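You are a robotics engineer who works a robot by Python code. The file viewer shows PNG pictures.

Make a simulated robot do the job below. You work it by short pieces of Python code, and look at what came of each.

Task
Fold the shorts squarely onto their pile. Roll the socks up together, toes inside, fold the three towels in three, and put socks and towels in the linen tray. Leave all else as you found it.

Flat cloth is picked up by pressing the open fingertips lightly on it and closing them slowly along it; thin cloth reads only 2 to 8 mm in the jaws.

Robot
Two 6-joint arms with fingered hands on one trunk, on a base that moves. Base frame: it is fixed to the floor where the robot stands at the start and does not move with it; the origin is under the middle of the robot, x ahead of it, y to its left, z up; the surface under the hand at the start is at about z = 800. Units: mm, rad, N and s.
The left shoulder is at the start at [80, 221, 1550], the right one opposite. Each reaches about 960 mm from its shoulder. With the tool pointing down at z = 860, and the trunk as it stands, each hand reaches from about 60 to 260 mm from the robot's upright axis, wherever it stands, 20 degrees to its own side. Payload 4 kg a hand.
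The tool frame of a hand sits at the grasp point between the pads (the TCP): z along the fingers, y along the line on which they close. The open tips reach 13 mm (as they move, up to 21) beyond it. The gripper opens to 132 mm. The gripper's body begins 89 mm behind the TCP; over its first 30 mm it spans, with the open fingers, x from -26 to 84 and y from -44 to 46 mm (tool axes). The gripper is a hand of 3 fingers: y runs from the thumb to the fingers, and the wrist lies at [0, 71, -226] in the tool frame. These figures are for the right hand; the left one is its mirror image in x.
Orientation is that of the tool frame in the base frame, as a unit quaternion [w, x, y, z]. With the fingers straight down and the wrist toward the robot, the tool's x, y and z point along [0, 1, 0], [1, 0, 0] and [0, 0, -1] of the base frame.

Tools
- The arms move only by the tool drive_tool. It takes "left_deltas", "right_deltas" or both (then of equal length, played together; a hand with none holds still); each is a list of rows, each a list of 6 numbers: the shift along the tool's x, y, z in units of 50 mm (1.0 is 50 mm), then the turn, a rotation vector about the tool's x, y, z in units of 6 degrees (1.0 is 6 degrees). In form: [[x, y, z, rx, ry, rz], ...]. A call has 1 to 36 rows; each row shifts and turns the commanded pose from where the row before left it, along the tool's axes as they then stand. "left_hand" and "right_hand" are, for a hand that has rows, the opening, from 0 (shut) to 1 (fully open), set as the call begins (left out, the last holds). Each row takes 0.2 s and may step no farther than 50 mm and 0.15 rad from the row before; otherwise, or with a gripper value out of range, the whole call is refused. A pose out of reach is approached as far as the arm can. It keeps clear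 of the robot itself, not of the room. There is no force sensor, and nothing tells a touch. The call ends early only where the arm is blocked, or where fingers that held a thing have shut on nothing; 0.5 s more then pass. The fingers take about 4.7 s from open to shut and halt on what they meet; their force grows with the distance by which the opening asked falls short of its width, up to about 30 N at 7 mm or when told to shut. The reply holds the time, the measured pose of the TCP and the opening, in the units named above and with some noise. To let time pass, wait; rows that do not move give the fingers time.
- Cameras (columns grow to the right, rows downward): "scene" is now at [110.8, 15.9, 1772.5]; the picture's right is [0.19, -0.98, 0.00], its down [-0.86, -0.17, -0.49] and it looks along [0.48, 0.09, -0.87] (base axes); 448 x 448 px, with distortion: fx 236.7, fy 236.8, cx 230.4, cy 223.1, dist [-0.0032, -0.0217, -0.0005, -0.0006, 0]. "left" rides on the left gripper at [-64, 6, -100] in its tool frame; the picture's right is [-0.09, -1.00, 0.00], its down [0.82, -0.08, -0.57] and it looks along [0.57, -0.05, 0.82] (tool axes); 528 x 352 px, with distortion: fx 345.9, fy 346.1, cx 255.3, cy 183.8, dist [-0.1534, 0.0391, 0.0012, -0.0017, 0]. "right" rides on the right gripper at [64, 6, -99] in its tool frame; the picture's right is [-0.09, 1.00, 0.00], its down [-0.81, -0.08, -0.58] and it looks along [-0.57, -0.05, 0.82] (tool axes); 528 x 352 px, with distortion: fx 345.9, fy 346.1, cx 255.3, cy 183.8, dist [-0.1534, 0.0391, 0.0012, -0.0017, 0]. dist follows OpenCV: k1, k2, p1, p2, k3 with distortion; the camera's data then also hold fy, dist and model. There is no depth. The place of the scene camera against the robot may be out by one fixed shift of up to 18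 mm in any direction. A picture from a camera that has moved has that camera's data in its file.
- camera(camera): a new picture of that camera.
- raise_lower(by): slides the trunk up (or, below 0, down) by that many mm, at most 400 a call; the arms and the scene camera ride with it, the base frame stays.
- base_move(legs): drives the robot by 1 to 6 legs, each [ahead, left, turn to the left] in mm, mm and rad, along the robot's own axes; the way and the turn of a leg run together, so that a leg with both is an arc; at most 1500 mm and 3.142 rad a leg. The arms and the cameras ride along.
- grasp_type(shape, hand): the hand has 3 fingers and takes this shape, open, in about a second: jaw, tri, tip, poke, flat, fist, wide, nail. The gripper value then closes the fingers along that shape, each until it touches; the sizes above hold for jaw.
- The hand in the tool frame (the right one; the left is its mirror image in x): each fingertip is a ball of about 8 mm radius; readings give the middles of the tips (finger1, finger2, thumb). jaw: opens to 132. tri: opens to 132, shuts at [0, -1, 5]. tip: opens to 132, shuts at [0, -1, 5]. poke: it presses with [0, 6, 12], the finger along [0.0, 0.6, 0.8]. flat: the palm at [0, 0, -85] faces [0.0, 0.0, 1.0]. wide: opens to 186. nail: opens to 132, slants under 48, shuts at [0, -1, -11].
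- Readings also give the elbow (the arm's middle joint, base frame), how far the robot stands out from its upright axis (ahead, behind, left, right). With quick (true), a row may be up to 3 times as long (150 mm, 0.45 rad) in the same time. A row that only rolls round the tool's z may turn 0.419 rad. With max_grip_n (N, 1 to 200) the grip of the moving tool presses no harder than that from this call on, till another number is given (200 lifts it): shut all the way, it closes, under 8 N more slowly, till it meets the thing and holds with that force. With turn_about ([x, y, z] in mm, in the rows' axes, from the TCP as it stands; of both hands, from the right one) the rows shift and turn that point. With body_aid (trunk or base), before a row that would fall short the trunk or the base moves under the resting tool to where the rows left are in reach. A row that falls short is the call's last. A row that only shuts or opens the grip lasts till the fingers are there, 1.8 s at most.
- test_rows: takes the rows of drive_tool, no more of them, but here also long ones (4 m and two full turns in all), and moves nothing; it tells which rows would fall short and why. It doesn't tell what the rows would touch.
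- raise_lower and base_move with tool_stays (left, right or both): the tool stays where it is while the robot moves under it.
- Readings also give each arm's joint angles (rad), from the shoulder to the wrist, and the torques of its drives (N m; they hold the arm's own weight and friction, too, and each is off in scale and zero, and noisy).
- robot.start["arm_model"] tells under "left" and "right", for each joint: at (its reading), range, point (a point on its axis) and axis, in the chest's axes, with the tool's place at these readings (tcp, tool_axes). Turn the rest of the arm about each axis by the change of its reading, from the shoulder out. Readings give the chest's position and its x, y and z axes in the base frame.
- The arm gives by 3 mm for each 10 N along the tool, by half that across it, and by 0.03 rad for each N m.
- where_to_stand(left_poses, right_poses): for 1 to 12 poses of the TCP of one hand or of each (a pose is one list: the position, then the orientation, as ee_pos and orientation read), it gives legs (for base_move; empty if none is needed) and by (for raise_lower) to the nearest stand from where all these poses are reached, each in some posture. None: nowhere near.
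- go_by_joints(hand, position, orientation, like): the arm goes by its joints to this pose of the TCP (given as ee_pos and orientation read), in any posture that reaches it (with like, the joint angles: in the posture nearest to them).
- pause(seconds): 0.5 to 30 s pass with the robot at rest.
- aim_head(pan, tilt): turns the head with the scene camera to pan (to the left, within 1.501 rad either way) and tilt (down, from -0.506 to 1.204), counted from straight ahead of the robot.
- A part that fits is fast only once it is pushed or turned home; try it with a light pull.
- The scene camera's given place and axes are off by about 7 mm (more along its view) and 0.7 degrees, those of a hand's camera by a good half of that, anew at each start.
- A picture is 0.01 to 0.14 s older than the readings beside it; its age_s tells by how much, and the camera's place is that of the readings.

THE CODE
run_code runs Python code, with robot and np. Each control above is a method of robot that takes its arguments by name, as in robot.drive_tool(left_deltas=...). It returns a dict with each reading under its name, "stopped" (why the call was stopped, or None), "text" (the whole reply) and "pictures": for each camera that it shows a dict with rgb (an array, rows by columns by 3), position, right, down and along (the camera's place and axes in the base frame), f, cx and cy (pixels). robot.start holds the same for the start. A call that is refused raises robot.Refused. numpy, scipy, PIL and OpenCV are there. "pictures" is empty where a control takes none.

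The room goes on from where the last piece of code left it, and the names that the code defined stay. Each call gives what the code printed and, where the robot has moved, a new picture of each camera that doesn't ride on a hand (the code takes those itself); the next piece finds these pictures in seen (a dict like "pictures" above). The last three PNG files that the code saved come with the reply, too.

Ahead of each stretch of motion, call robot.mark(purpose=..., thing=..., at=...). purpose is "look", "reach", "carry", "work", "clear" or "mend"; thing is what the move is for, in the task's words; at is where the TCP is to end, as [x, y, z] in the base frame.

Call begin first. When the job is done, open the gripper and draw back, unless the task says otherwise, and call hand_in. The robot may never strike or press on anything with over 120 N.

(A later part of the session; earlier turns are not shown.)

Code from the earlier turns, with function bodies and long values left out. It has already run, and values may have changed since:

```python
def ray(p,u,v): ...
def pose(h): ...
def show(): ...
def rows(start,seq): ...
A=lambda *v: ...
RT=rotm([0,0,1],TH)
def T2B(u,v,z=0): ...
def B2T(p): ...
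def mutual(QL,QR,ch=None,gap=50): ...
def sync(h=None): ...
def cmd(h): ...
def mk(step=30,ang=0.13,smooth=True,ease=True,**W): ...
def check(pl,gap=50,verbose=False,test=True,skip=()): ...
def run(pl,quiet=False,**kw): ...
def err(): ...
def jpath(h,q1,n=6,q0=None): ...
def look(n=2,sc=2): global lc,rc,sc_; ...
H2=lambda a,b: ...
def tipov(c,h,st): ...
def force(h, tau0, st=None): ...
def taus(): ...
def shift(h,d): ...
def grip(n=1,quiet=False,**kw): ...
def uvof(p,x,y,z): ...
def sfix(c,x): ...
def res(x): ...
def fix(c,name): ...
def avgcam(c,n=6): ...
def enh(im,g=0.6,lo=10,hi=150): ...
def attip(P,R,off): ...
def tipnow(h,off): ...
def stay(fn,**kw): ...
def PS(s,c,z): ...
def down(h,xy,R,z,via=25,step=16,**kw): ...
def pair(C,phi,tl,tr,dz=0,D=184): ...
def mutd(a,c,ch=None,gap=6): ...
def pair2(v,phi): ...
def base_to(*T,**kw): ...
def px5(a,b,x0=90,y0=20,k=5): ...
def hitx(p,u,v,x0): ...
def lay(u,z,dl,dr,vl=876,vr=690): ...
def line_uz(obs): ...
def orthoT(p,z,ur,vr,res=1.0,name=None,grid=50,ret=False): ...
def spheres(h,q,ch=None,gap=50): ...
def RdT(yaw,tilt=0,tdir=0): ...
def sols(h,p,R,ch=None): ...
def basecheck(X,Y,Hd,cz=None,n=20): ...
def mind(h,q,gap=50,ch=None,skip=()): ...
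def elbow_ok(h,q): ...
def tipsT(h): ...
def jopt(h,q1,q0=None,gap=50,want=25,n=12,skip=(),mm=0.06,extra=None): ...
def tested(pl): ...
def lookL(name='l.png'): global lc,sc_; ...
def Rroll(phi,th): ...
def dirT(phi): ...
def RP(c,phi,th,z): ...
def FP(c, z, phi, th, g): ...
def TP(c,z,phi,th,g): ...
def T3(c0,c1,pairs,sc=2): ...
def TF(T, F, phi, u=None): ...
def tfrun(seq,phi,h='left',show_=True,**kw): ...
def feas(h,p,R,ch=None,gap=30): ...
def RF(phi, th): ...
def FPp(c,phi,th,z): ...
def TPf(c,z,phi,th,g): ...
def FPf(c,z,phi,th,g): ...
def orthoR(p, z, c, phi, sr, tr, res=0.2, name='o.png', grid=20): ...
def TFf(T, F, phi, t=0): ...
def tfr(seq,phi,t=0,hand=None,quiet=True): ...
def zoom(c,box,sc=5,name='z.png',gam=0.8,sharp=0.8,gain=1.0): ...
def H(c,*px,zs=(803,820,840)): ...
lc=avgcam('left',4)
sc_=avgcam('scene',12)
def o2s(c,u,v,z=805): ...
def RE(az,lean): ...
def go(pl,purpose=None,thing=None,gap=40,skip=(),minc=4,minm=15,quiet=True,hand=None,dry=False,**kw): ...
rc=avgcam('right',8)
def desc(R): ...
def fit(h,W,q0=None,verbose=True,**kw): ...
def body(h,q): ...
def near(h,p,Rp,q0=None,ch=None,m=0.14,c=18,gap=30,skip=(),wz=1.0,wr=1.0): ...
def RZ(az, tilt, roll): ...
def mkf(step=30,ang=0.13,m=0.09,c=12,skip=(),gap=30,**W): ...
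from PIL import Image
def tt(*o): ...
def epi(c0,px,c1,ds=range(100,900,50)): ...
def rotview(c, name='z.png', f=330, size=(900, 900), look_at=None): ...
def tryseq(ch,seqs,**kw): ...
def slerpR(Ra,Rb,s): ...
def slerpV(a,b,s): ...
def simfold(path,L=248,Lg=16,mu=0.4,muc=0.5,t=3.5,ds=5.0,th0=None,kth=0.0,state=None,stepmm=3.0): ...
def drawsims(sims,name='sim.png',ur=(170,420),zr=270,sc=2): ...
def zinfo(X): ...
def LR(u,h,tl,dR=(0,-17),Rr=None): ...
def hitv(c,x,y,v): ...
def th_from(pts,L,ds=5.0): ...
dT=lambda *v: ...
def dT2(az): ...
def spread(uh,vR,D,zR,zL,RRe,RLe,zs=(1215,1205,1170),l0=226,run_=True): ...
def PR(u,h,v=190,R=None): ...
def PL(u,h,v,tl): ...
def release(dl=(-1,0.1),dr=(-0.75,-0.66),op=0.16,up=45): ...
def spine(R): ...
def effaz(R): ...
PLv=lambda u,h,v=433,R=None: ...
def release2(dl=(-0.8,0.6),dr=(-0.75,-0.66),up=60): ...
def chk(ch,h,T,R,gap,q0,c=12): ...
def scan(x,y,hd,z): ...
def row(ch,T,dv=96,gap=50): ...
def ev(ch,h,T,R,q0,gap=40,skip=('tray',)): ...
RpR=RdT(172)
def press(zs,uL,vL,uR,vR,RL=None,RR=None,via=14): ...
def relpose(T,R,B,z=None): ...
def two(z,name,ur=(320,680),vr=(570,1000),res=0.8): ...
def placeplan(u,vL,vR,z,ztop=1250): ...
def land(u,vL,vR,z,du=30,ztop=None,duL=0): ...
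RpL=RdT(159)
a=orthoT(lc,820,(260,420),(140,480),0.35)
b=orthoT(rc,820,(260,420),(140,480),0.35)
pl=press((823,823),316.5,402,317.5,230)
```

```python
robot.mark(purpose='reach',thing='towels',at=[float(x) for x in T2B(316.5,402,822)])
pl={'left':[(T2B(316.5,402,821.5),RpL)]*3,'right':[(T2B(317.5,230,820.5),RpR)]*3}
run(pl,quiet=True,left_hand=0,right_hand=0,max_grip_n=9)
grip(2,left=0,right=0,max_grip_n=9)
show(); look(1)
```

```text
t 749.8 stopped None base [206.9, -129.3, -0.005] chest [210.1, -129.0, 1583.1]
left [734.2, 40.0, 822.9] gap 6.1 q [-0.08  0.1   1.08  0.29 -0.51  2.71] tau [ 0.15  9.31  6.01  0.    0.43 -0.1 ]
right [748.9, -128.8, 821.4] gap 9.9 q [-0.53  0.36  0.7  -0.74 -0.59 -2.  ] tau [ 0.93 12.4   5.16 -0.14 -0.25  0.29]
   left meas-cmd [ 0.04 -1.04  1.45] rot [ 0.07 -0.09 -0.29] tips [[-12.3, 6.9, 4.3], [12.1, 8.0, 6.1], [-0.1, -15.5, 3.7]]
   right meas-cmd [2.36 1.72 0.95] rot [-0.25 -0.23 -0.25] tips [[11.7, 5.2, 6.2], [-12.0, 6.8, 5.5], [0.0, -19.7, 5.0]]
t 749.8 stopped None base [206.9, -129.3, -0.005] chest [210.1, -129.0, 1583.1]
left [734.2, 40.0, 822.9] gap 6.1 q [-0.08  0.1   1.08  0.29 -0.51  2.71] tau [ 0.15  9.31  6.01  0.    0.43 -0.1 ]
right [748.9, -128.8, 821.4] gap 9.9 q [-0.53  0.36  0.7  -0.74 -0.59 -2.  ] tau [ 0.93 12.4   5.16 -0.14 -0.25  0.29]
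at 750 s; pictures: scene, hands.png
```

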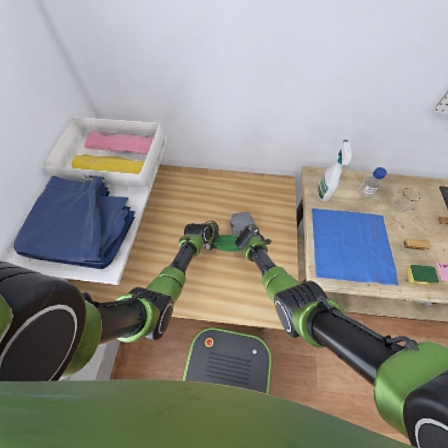

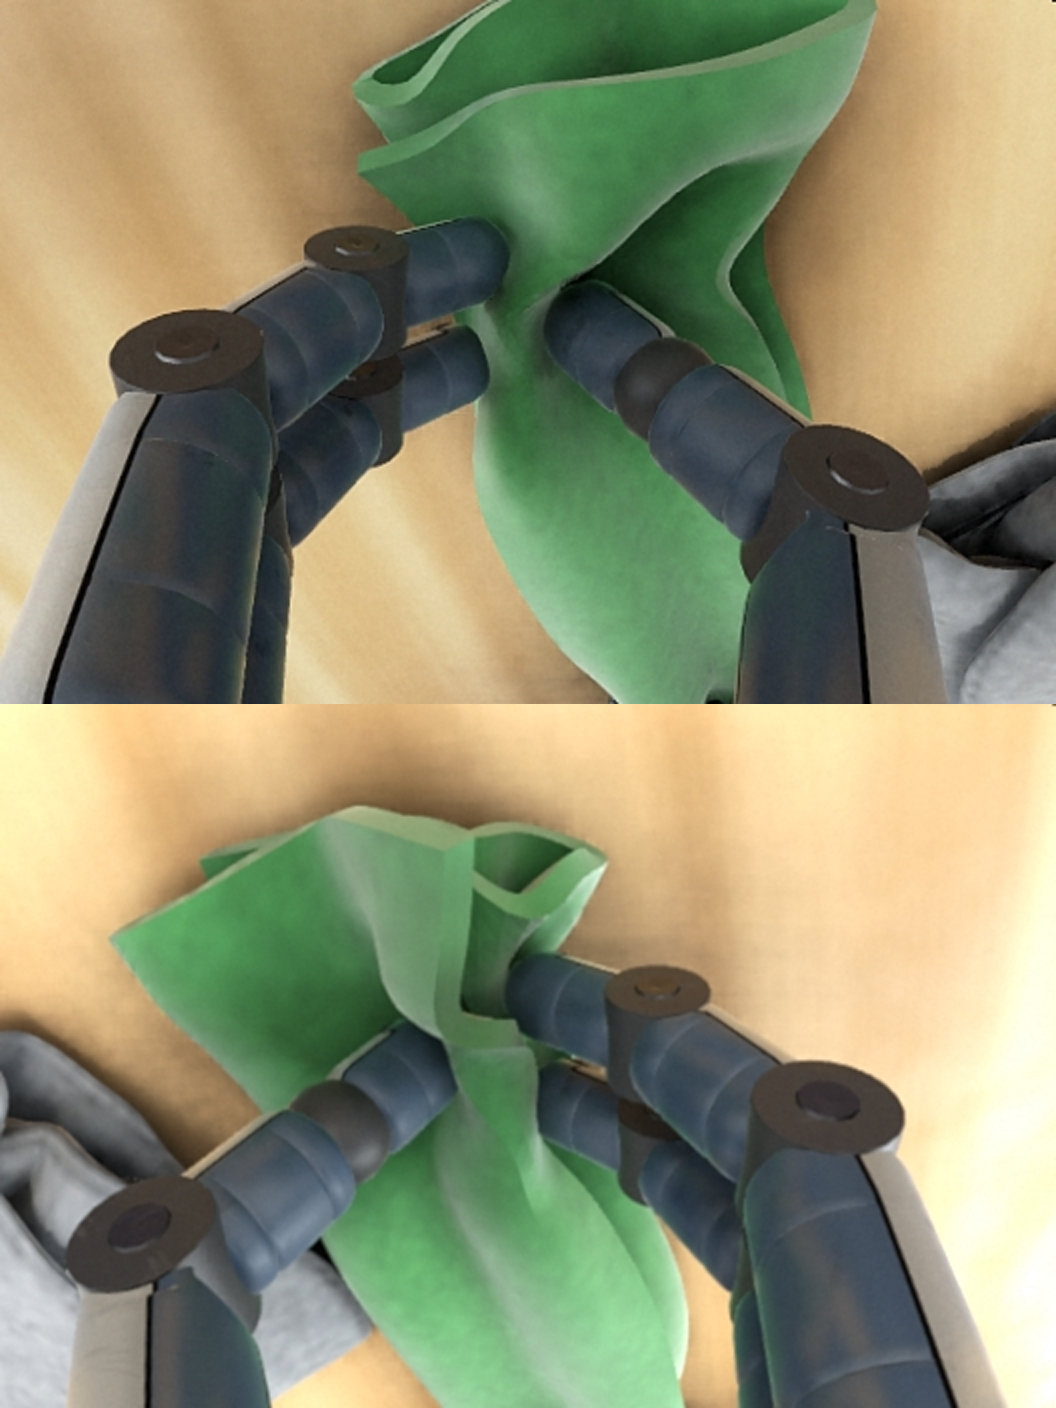

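```python
pl=mkf(left=[(T2B(317,403,850),RpL),(T2B(322,404,930),RpL)],right=[(T2B(318,229,850),RpR),(T2B(322,228,930),RpR)],step=16,m=0.08,c=8,gap=10,skip=('green','socks'))
go(pl,'carry','towels',gap=10,skip=('green','socks'))
show(); look(1)
zoom(sc_,(170,190,290,280),8,'z.png')
```

```text
left n8 err 0.000 margin 0.17 clear 91@2; right n8 err 0.000 margin 0.63 clear 149@0
  mutual (44, 'wrist', 'wrist', 7)
t 752.1 stopped None base [206.9, -129.3, -0.005] chest [211.3, -128.9, 1583.1]
left [739.7, 41.3, 930.3] gap 5.4 q [-0.08  0.01  1.52  0.19 -0.85  2.84] tau [ 0.72  9.    8.5  -0.39  0.43 -0.21]
right [751.9, -131.1, 929.1] gap 8.8 q [-0.52  0.21  1.27 -0.48 -0.93 -2.36] tau [ 1.61 13.81  8.72 -0.81 -0.05  0.19]
at 753 s; pictures: scene, hands.png, z.png
```

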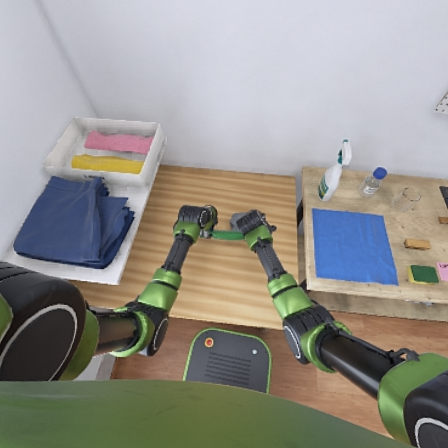

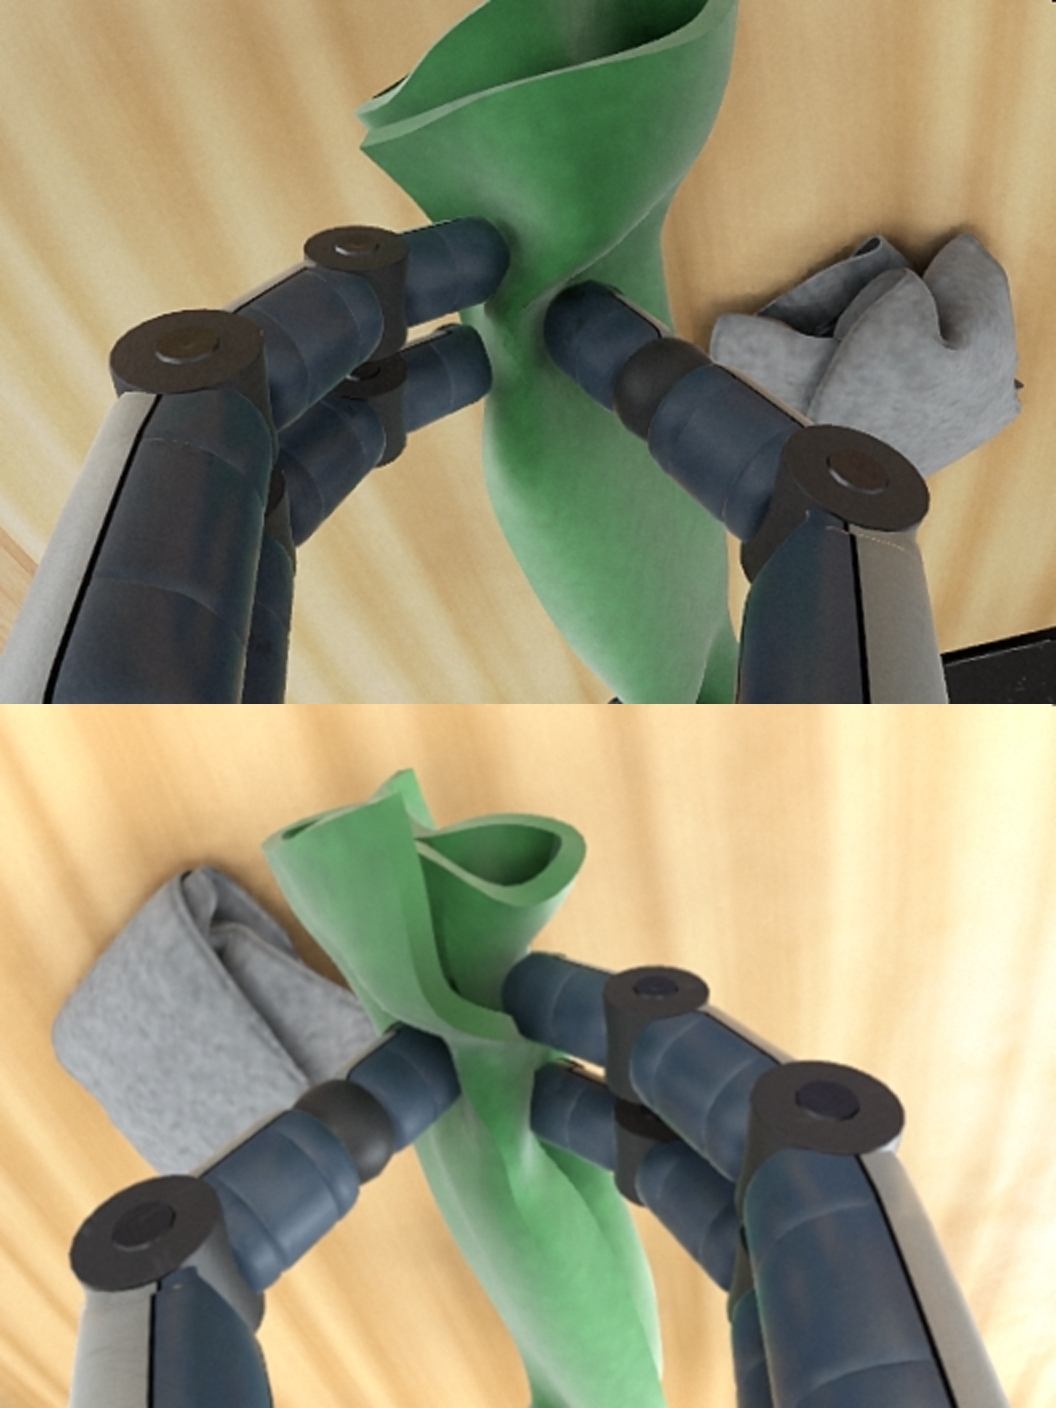

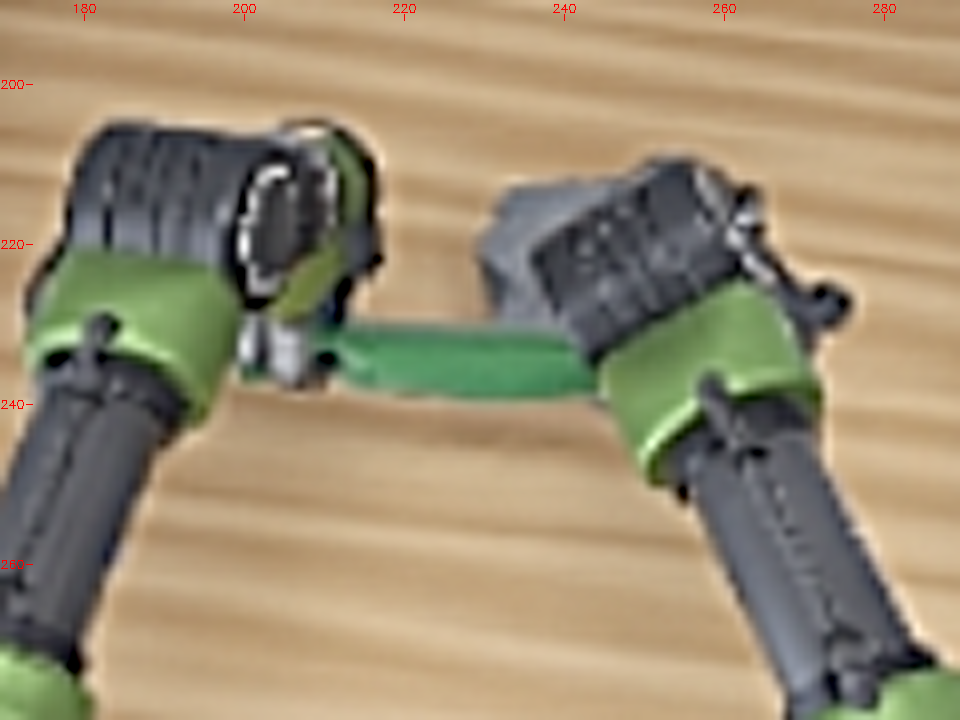

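```python
B3=(238,139,10)
B3c=(245,141,10)
pL,RL_=relpose((540,853,1320),RpL,B3c); pR,RR_=relpose((540,677,1320),RpR,B3c)
print(B2T(pL),B2T(pR))
mL=(cmd('left')[0]+pL)/2+A(-25,0,0); mR=(cmd('right')[0]+pR)/2+A(-25,0,0)
pl=mkf(left=[(mL,slerpR(RpL,RL_,0.5)),(pL,RL_)],right=[(mR,slerpR(RpR,RR_,0.5)),(pR,RR_)],step=32,m=0.08,c=10,gap=10,skip=('green','socks'))
go(pl,'carry','towels',gap=10,skip=('green','socks'))
basecheck(*B3c); show()
```

```text
[ 532.67  458.3  1318.36] [ 502.04  284.98 1318.47]
left n16 err 0.000 margin 0.18 clear 78@9; right n16 err 0.000 margin 0.45 clear 200@0
  mutual (41, 'wrist', 'wrist', 9)
left {'lwall': (32, 'wrist', np.float64(1.0))}
right {}
t 757.2 stopped None base [206.9, -129.3, -0.005] chest [214.0, -128.1, 1583.1]
left [945.1, 108.2, 1319.7] gap 5.4 q [ 0.08  0.83  1.43  0.34 -1.64  2.72] tau [ 0.21 22.89  7.15  0.1   0.59 -0.11]
right [925.6, -60.7, 1317.3] gap 8.5 q [-0.5   0.96  1.16 -0.46 -1.56 -2.52] tau [ 0.73 25.74  7.73 -0.55  0.37  0.46]
at 757 s; pictures: scene
```

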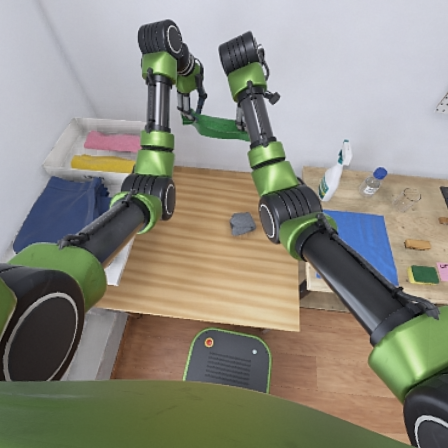

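```python
zoom(seen['scene'],(160,80,280,170),8,'z.png')
robot.mark(purpose='carry',thing='towels',at=[float(x) for x in T2B(540,853,1320)])
r=base_to(B3)
show(); print(B2T(pose('left')[0]),B2T(pose('right')[0]))
look(1)
```

```text
t 760.3 stopped None base [235.3, 134.7, 0.181] chest [241.9, 136.1, 1583.1]
left [917.3, 501.3, 1320.0] gap 5.4 q [ 0.08  0.83  1.44  0.35 -1.64  2.72] tau [ 1.08 23.    7.24  0.09  0.62 -0.09]
right [929.2, 332.2, 1317.3] gap 8.5 q [-0.5   0.96  1.16 -0.46 -1.56 -2.52] tau [ 0.23 25.81  7.77 -0.61  0.43  0.46]
[ 529.74  849.06 1320.  ] [ 530.4   679.54 1317.3 ]
at 764 s; pictures: scene, z.png, hands.png
```

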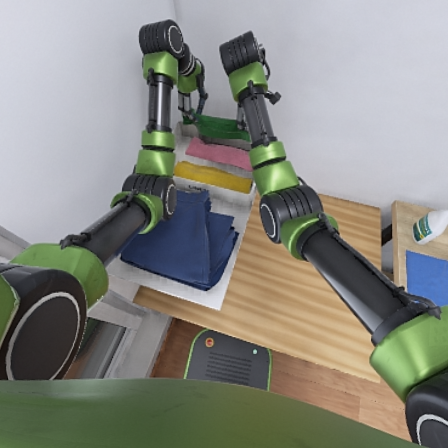

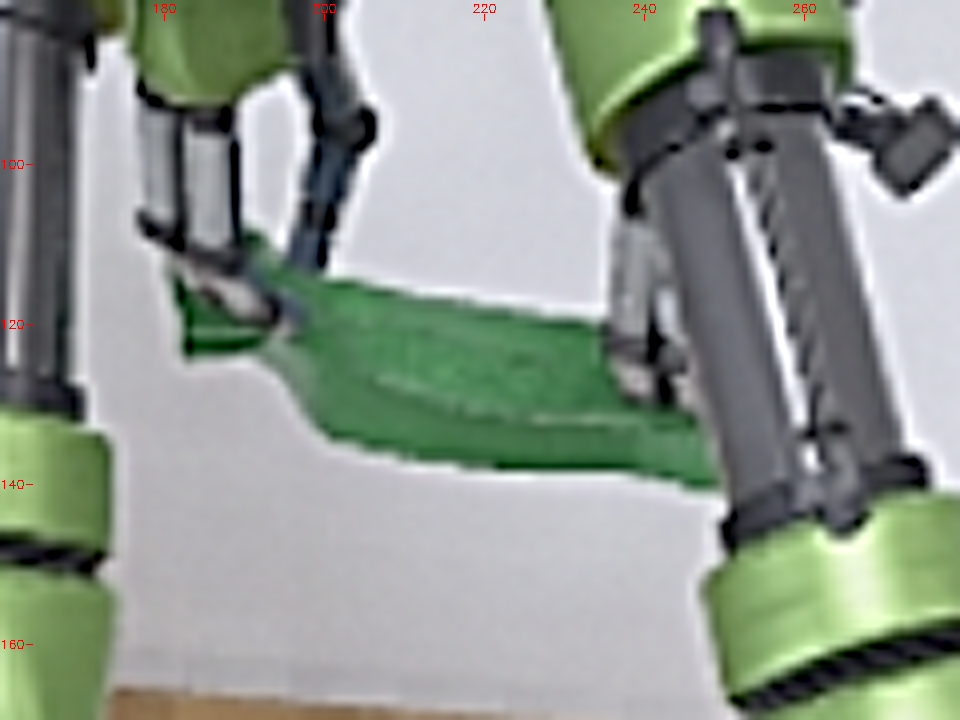

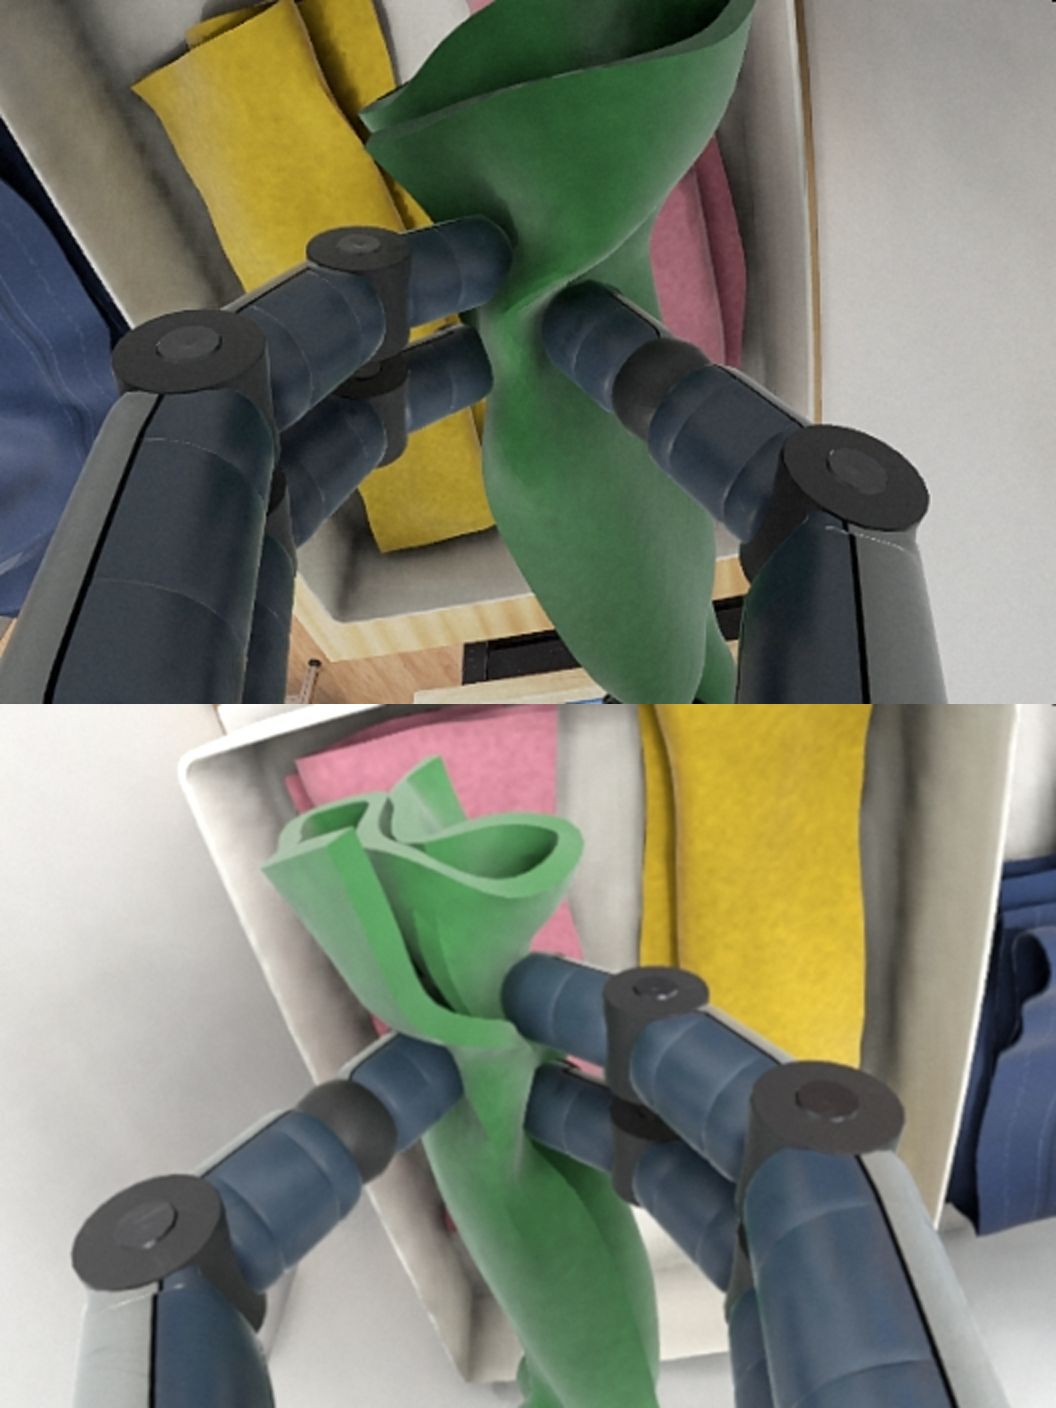

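```python
a=orthoT(lc,1200,(350,650),(590,990),0.6); b=orthoT(rc,1200,(350,650),(590,990),0.6)
Image.fromarray(np.vstack([a,b])).save('o1.png')
zoom(sc_,(160,80,280,190),8,'z.png')
for px in ((437/2,(757-704)/2),(263/2,(868-704)/2),(583/2,(845-704)/2)):
    r=ray(rc,*px); o=np.array(rc['position']); 
    for v in (640,630):
        oT=B2T(o); rT=r@RT; s=(v-oT[1])/rT[1]; print(px,v,(oT+rT*s).round(0))
print(B2T(rc['position']),B2T(lc['position']))
```

```text
(218.5, 26.5) 640 [ 543.  640. 1234.]
(218.5, 26.5) 630 [ 533.  630. 1304.]
(131.5, 82.0) 640 [ 566.  640. 1304.]
(131.5, 82.0) 630 [ 547.  630. 1347.]
(291.5, 70.5) 640 [ 514.  640. 1332.]
(291.5, 70.5) 630 [ 515.  630. 1364.]
[ 516.87  614.34 1414.6 ] [ 547.96  910.86 1420.48]
at 764 s; pictures: o1.png, z.png
```

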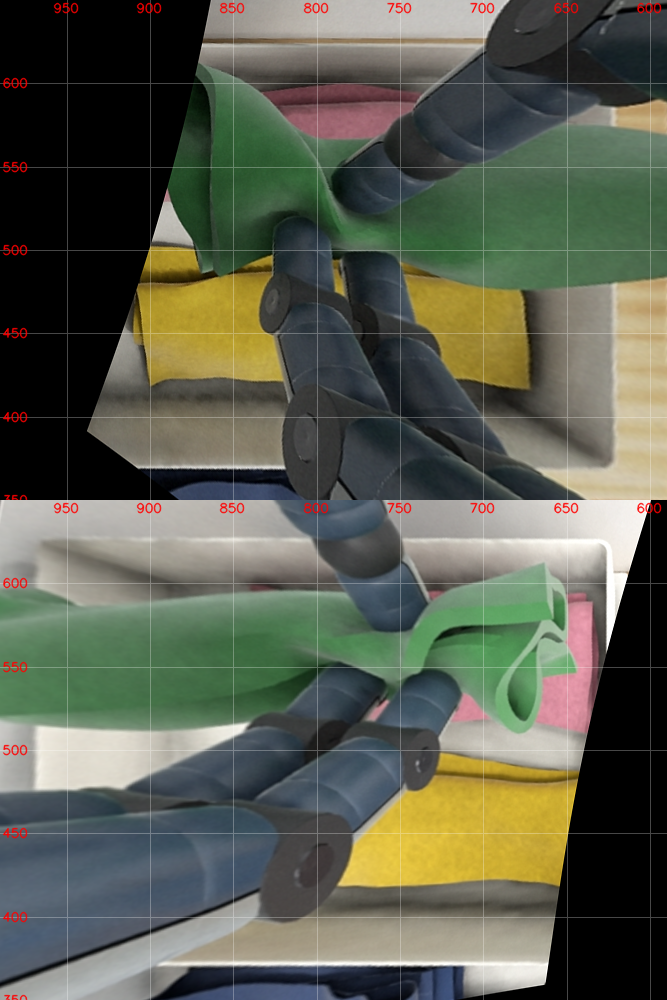

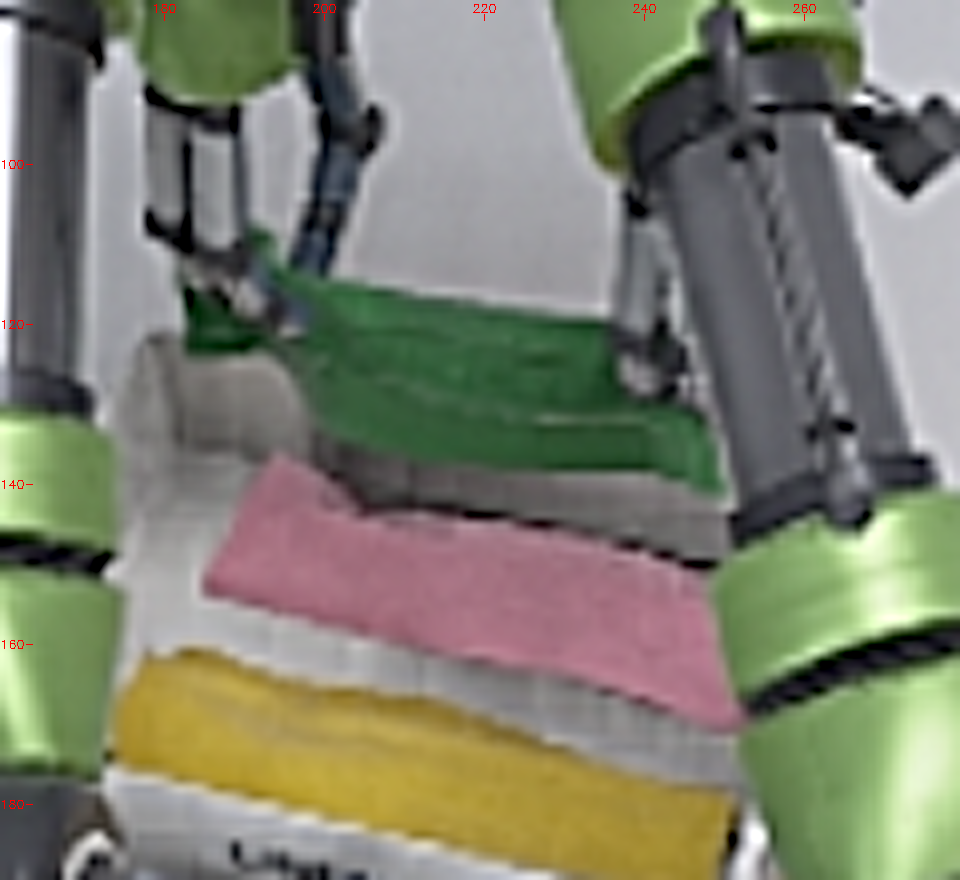

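```python
P=[(562,1290),(572,1245),(568,1218),(553,1204),(541,1197),(535,1192)]
pl=mkf(left=[(T2B(a+1,860,b),RpL) for a,b in P],right=[(T2B(a-1,689,b+1),RpR) for a,b in P],step=13,m=0.07,c=8,gap=10,skip=('tray','shelf','stack'))
go(pl,'carry','towels',gap=10,skip=('tray','shelf','stack'))
show(); print(B2T(pose('left')[0]),B2T(pose('right')[0]))
look(1); zoom(sc_,(160,100,280,200),8,'z.png')
```

```text
left n14 err 0.000 margin 0.30 clear 19@4; right n14 err 0.000 margin 0.47 clear 30@9
  mutual (39, 'wrist', 'wrist', 4)
t 771.2 stopped None base [235.3, 134.6, 0.181] chest [241.9, 137.4, 1583.1]
left [922.5, 510.0, 1193.4] gap 5.4 q [ 0.09  0.69  1.3   0.36 -1.38  2.6 ] tau [-0.12 21.38  8.51  0.21  0.4   0.04]
right [931.6, 345.0, 1191.4] gap 8.5 q [-0.51  0.86  0.97 -0.49 -1.31 -2.37] tau [ 0.39 24.61  8.23 -0.5   0.43  0.43]
[ 535.5  857.4 1193.4] [ 533.65  692.15 1191.4 ]
at 771 s; pictures: scene, hands.png, z.png
```

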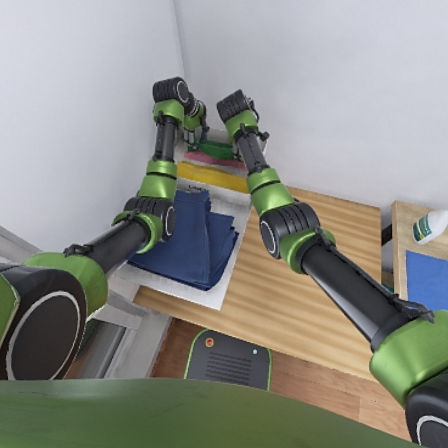

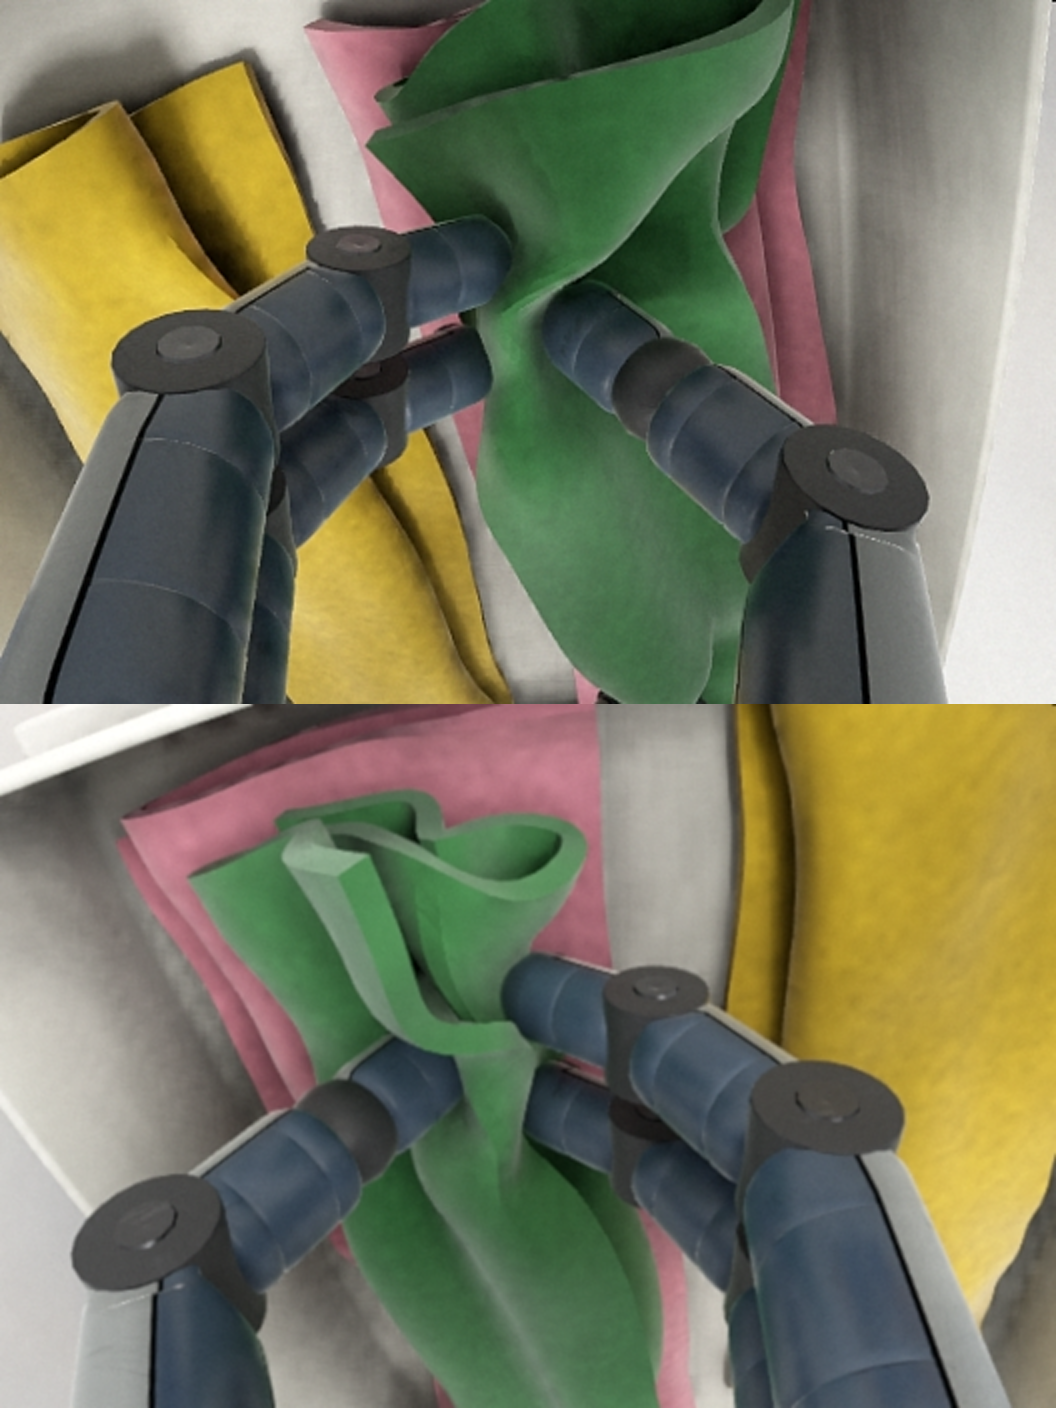

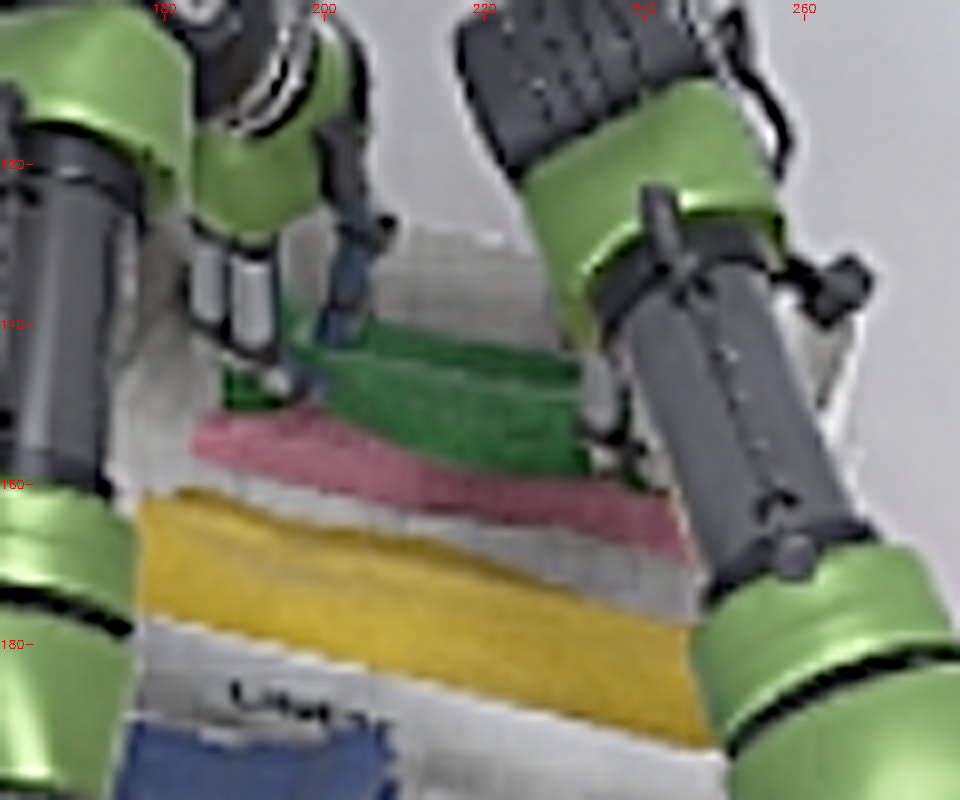

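```python
a=orthoT(lc,1155,(440,640),(600,960),0.4); b=orthoT(rc,1155,(440,640),(600,960),0.4)
Image.fromarray(np.vstack([a,b])).save('o1.png')
```

```text
at 771 s; pictures: o1.png
```

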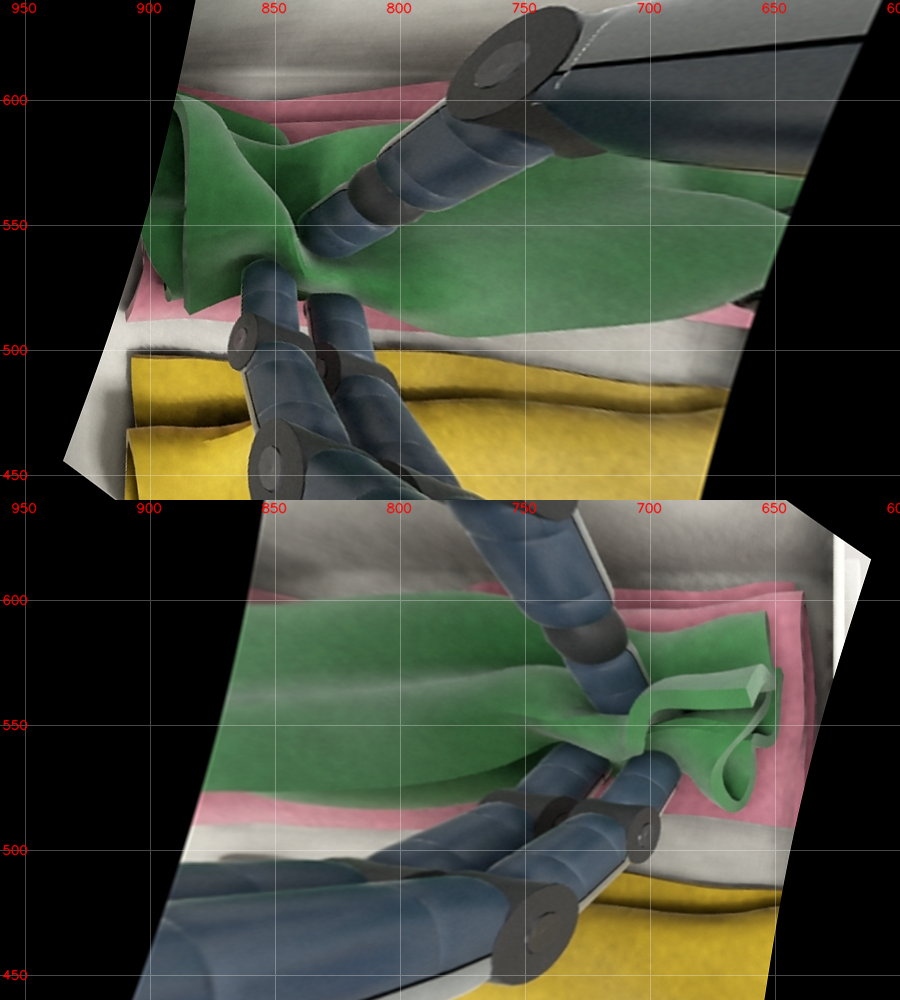

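```python
robot.mark(purpose='carry',thing='towels',at=[float(x) for x in T2B(527,861,1190)])
run({'left':[(T2B(528,861,1190),RpL)],'right':[(T2B(526,688,1191),RpR)]},quiet=True)
robot.mark(purpose='clear',thing='towels',at=[float(x) for x in T2B(520,861,1240)])
P=[(526,1190),(524,1190),(522,1190),(521,1191),(520,1192),(520,1194),(520,1200),(520,1212),(520,1226),(520,1238)]
pl={'left':[(T2B(a,861,b),RpL) for a,b in P],'right':[(T2B(a-2,688,b+1),RpR) for a,b in P]}
go(pl,gap=40,skip=('tray','shelf','stack'),left_hand=0.32,right_hand=0.32)
look(2); zoom(sc_,(160,100,280,200),8,'z.png')
a=orthoT(lc,1172,(440,640),(600,960),0.4); b=orthoT(rc,1172,(440,640),(600,960),0.4)
Image.fromarray(np.vstack([a,b])).save('o1.png')
```

```text
left n10 err 0.000 margin 0.36 clear 18@9; right n10 err 0.000 margin 0.56 clear 45@6
  mutual (41, 'wrist', 'wrist', 8)
at 775 s; pictures: scene, hands.png, z.png, o1.png
```

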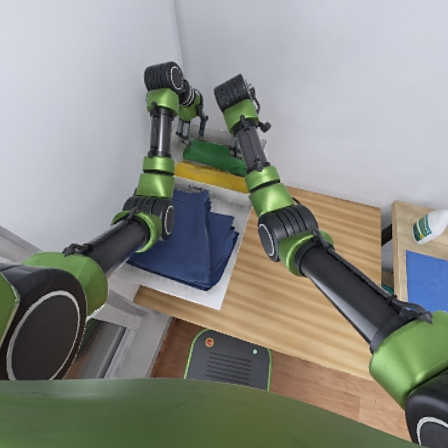

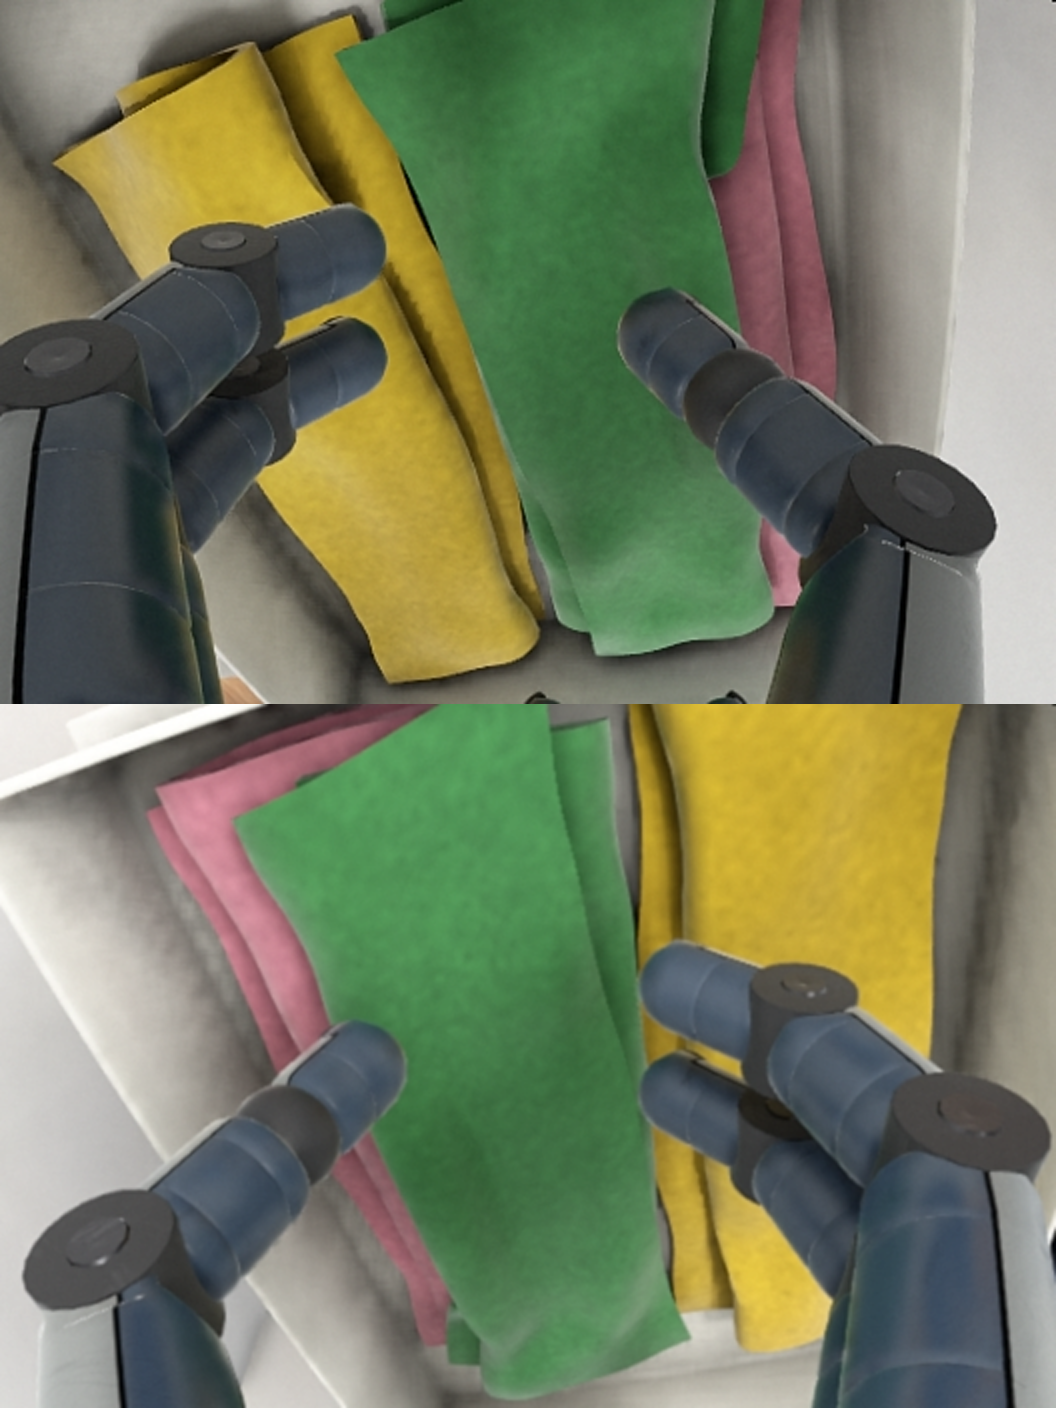

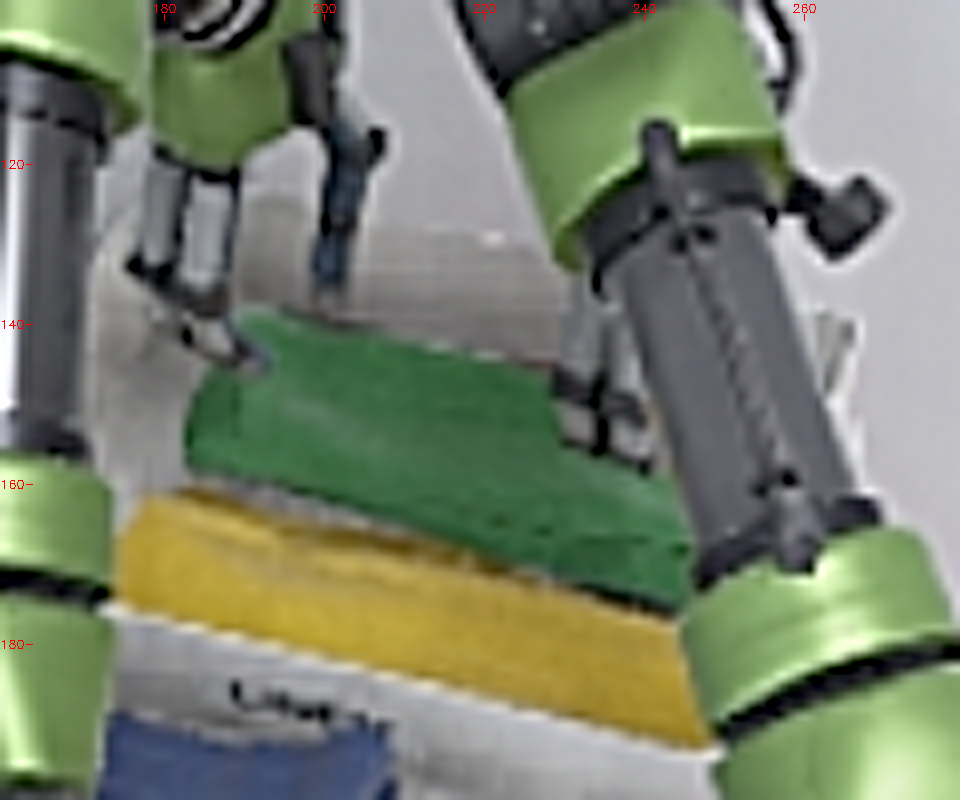

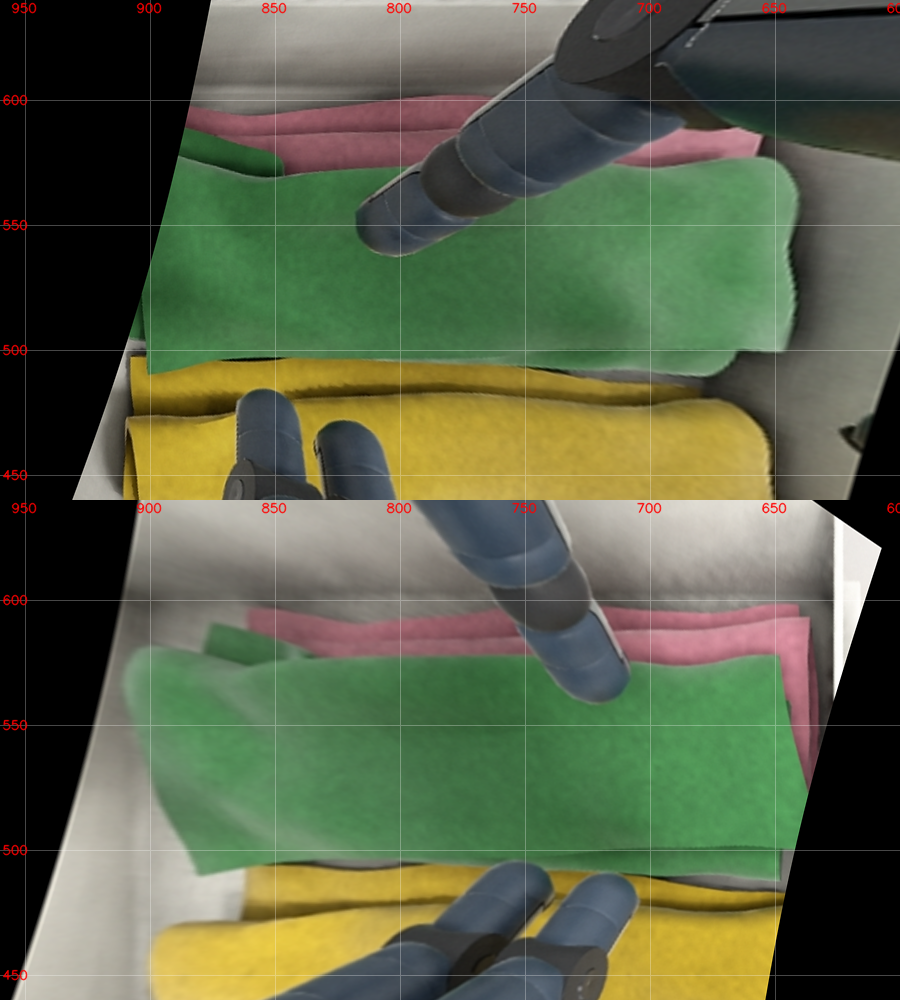

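```python
lc=avgcam('left',8); rc=avgcam('right',8)
zoom(lc,(320,0,440,150),7,'z1.png',gam=0.65); zoom(rc,(60,0,220,130),7,'z2.png',gam=0.8); zoom(rc,(200,270,360,352),7,'z3.png',gam=0.8)
```

```text
at 775 s; pictures: z1.png, z2.png, z3.png
```

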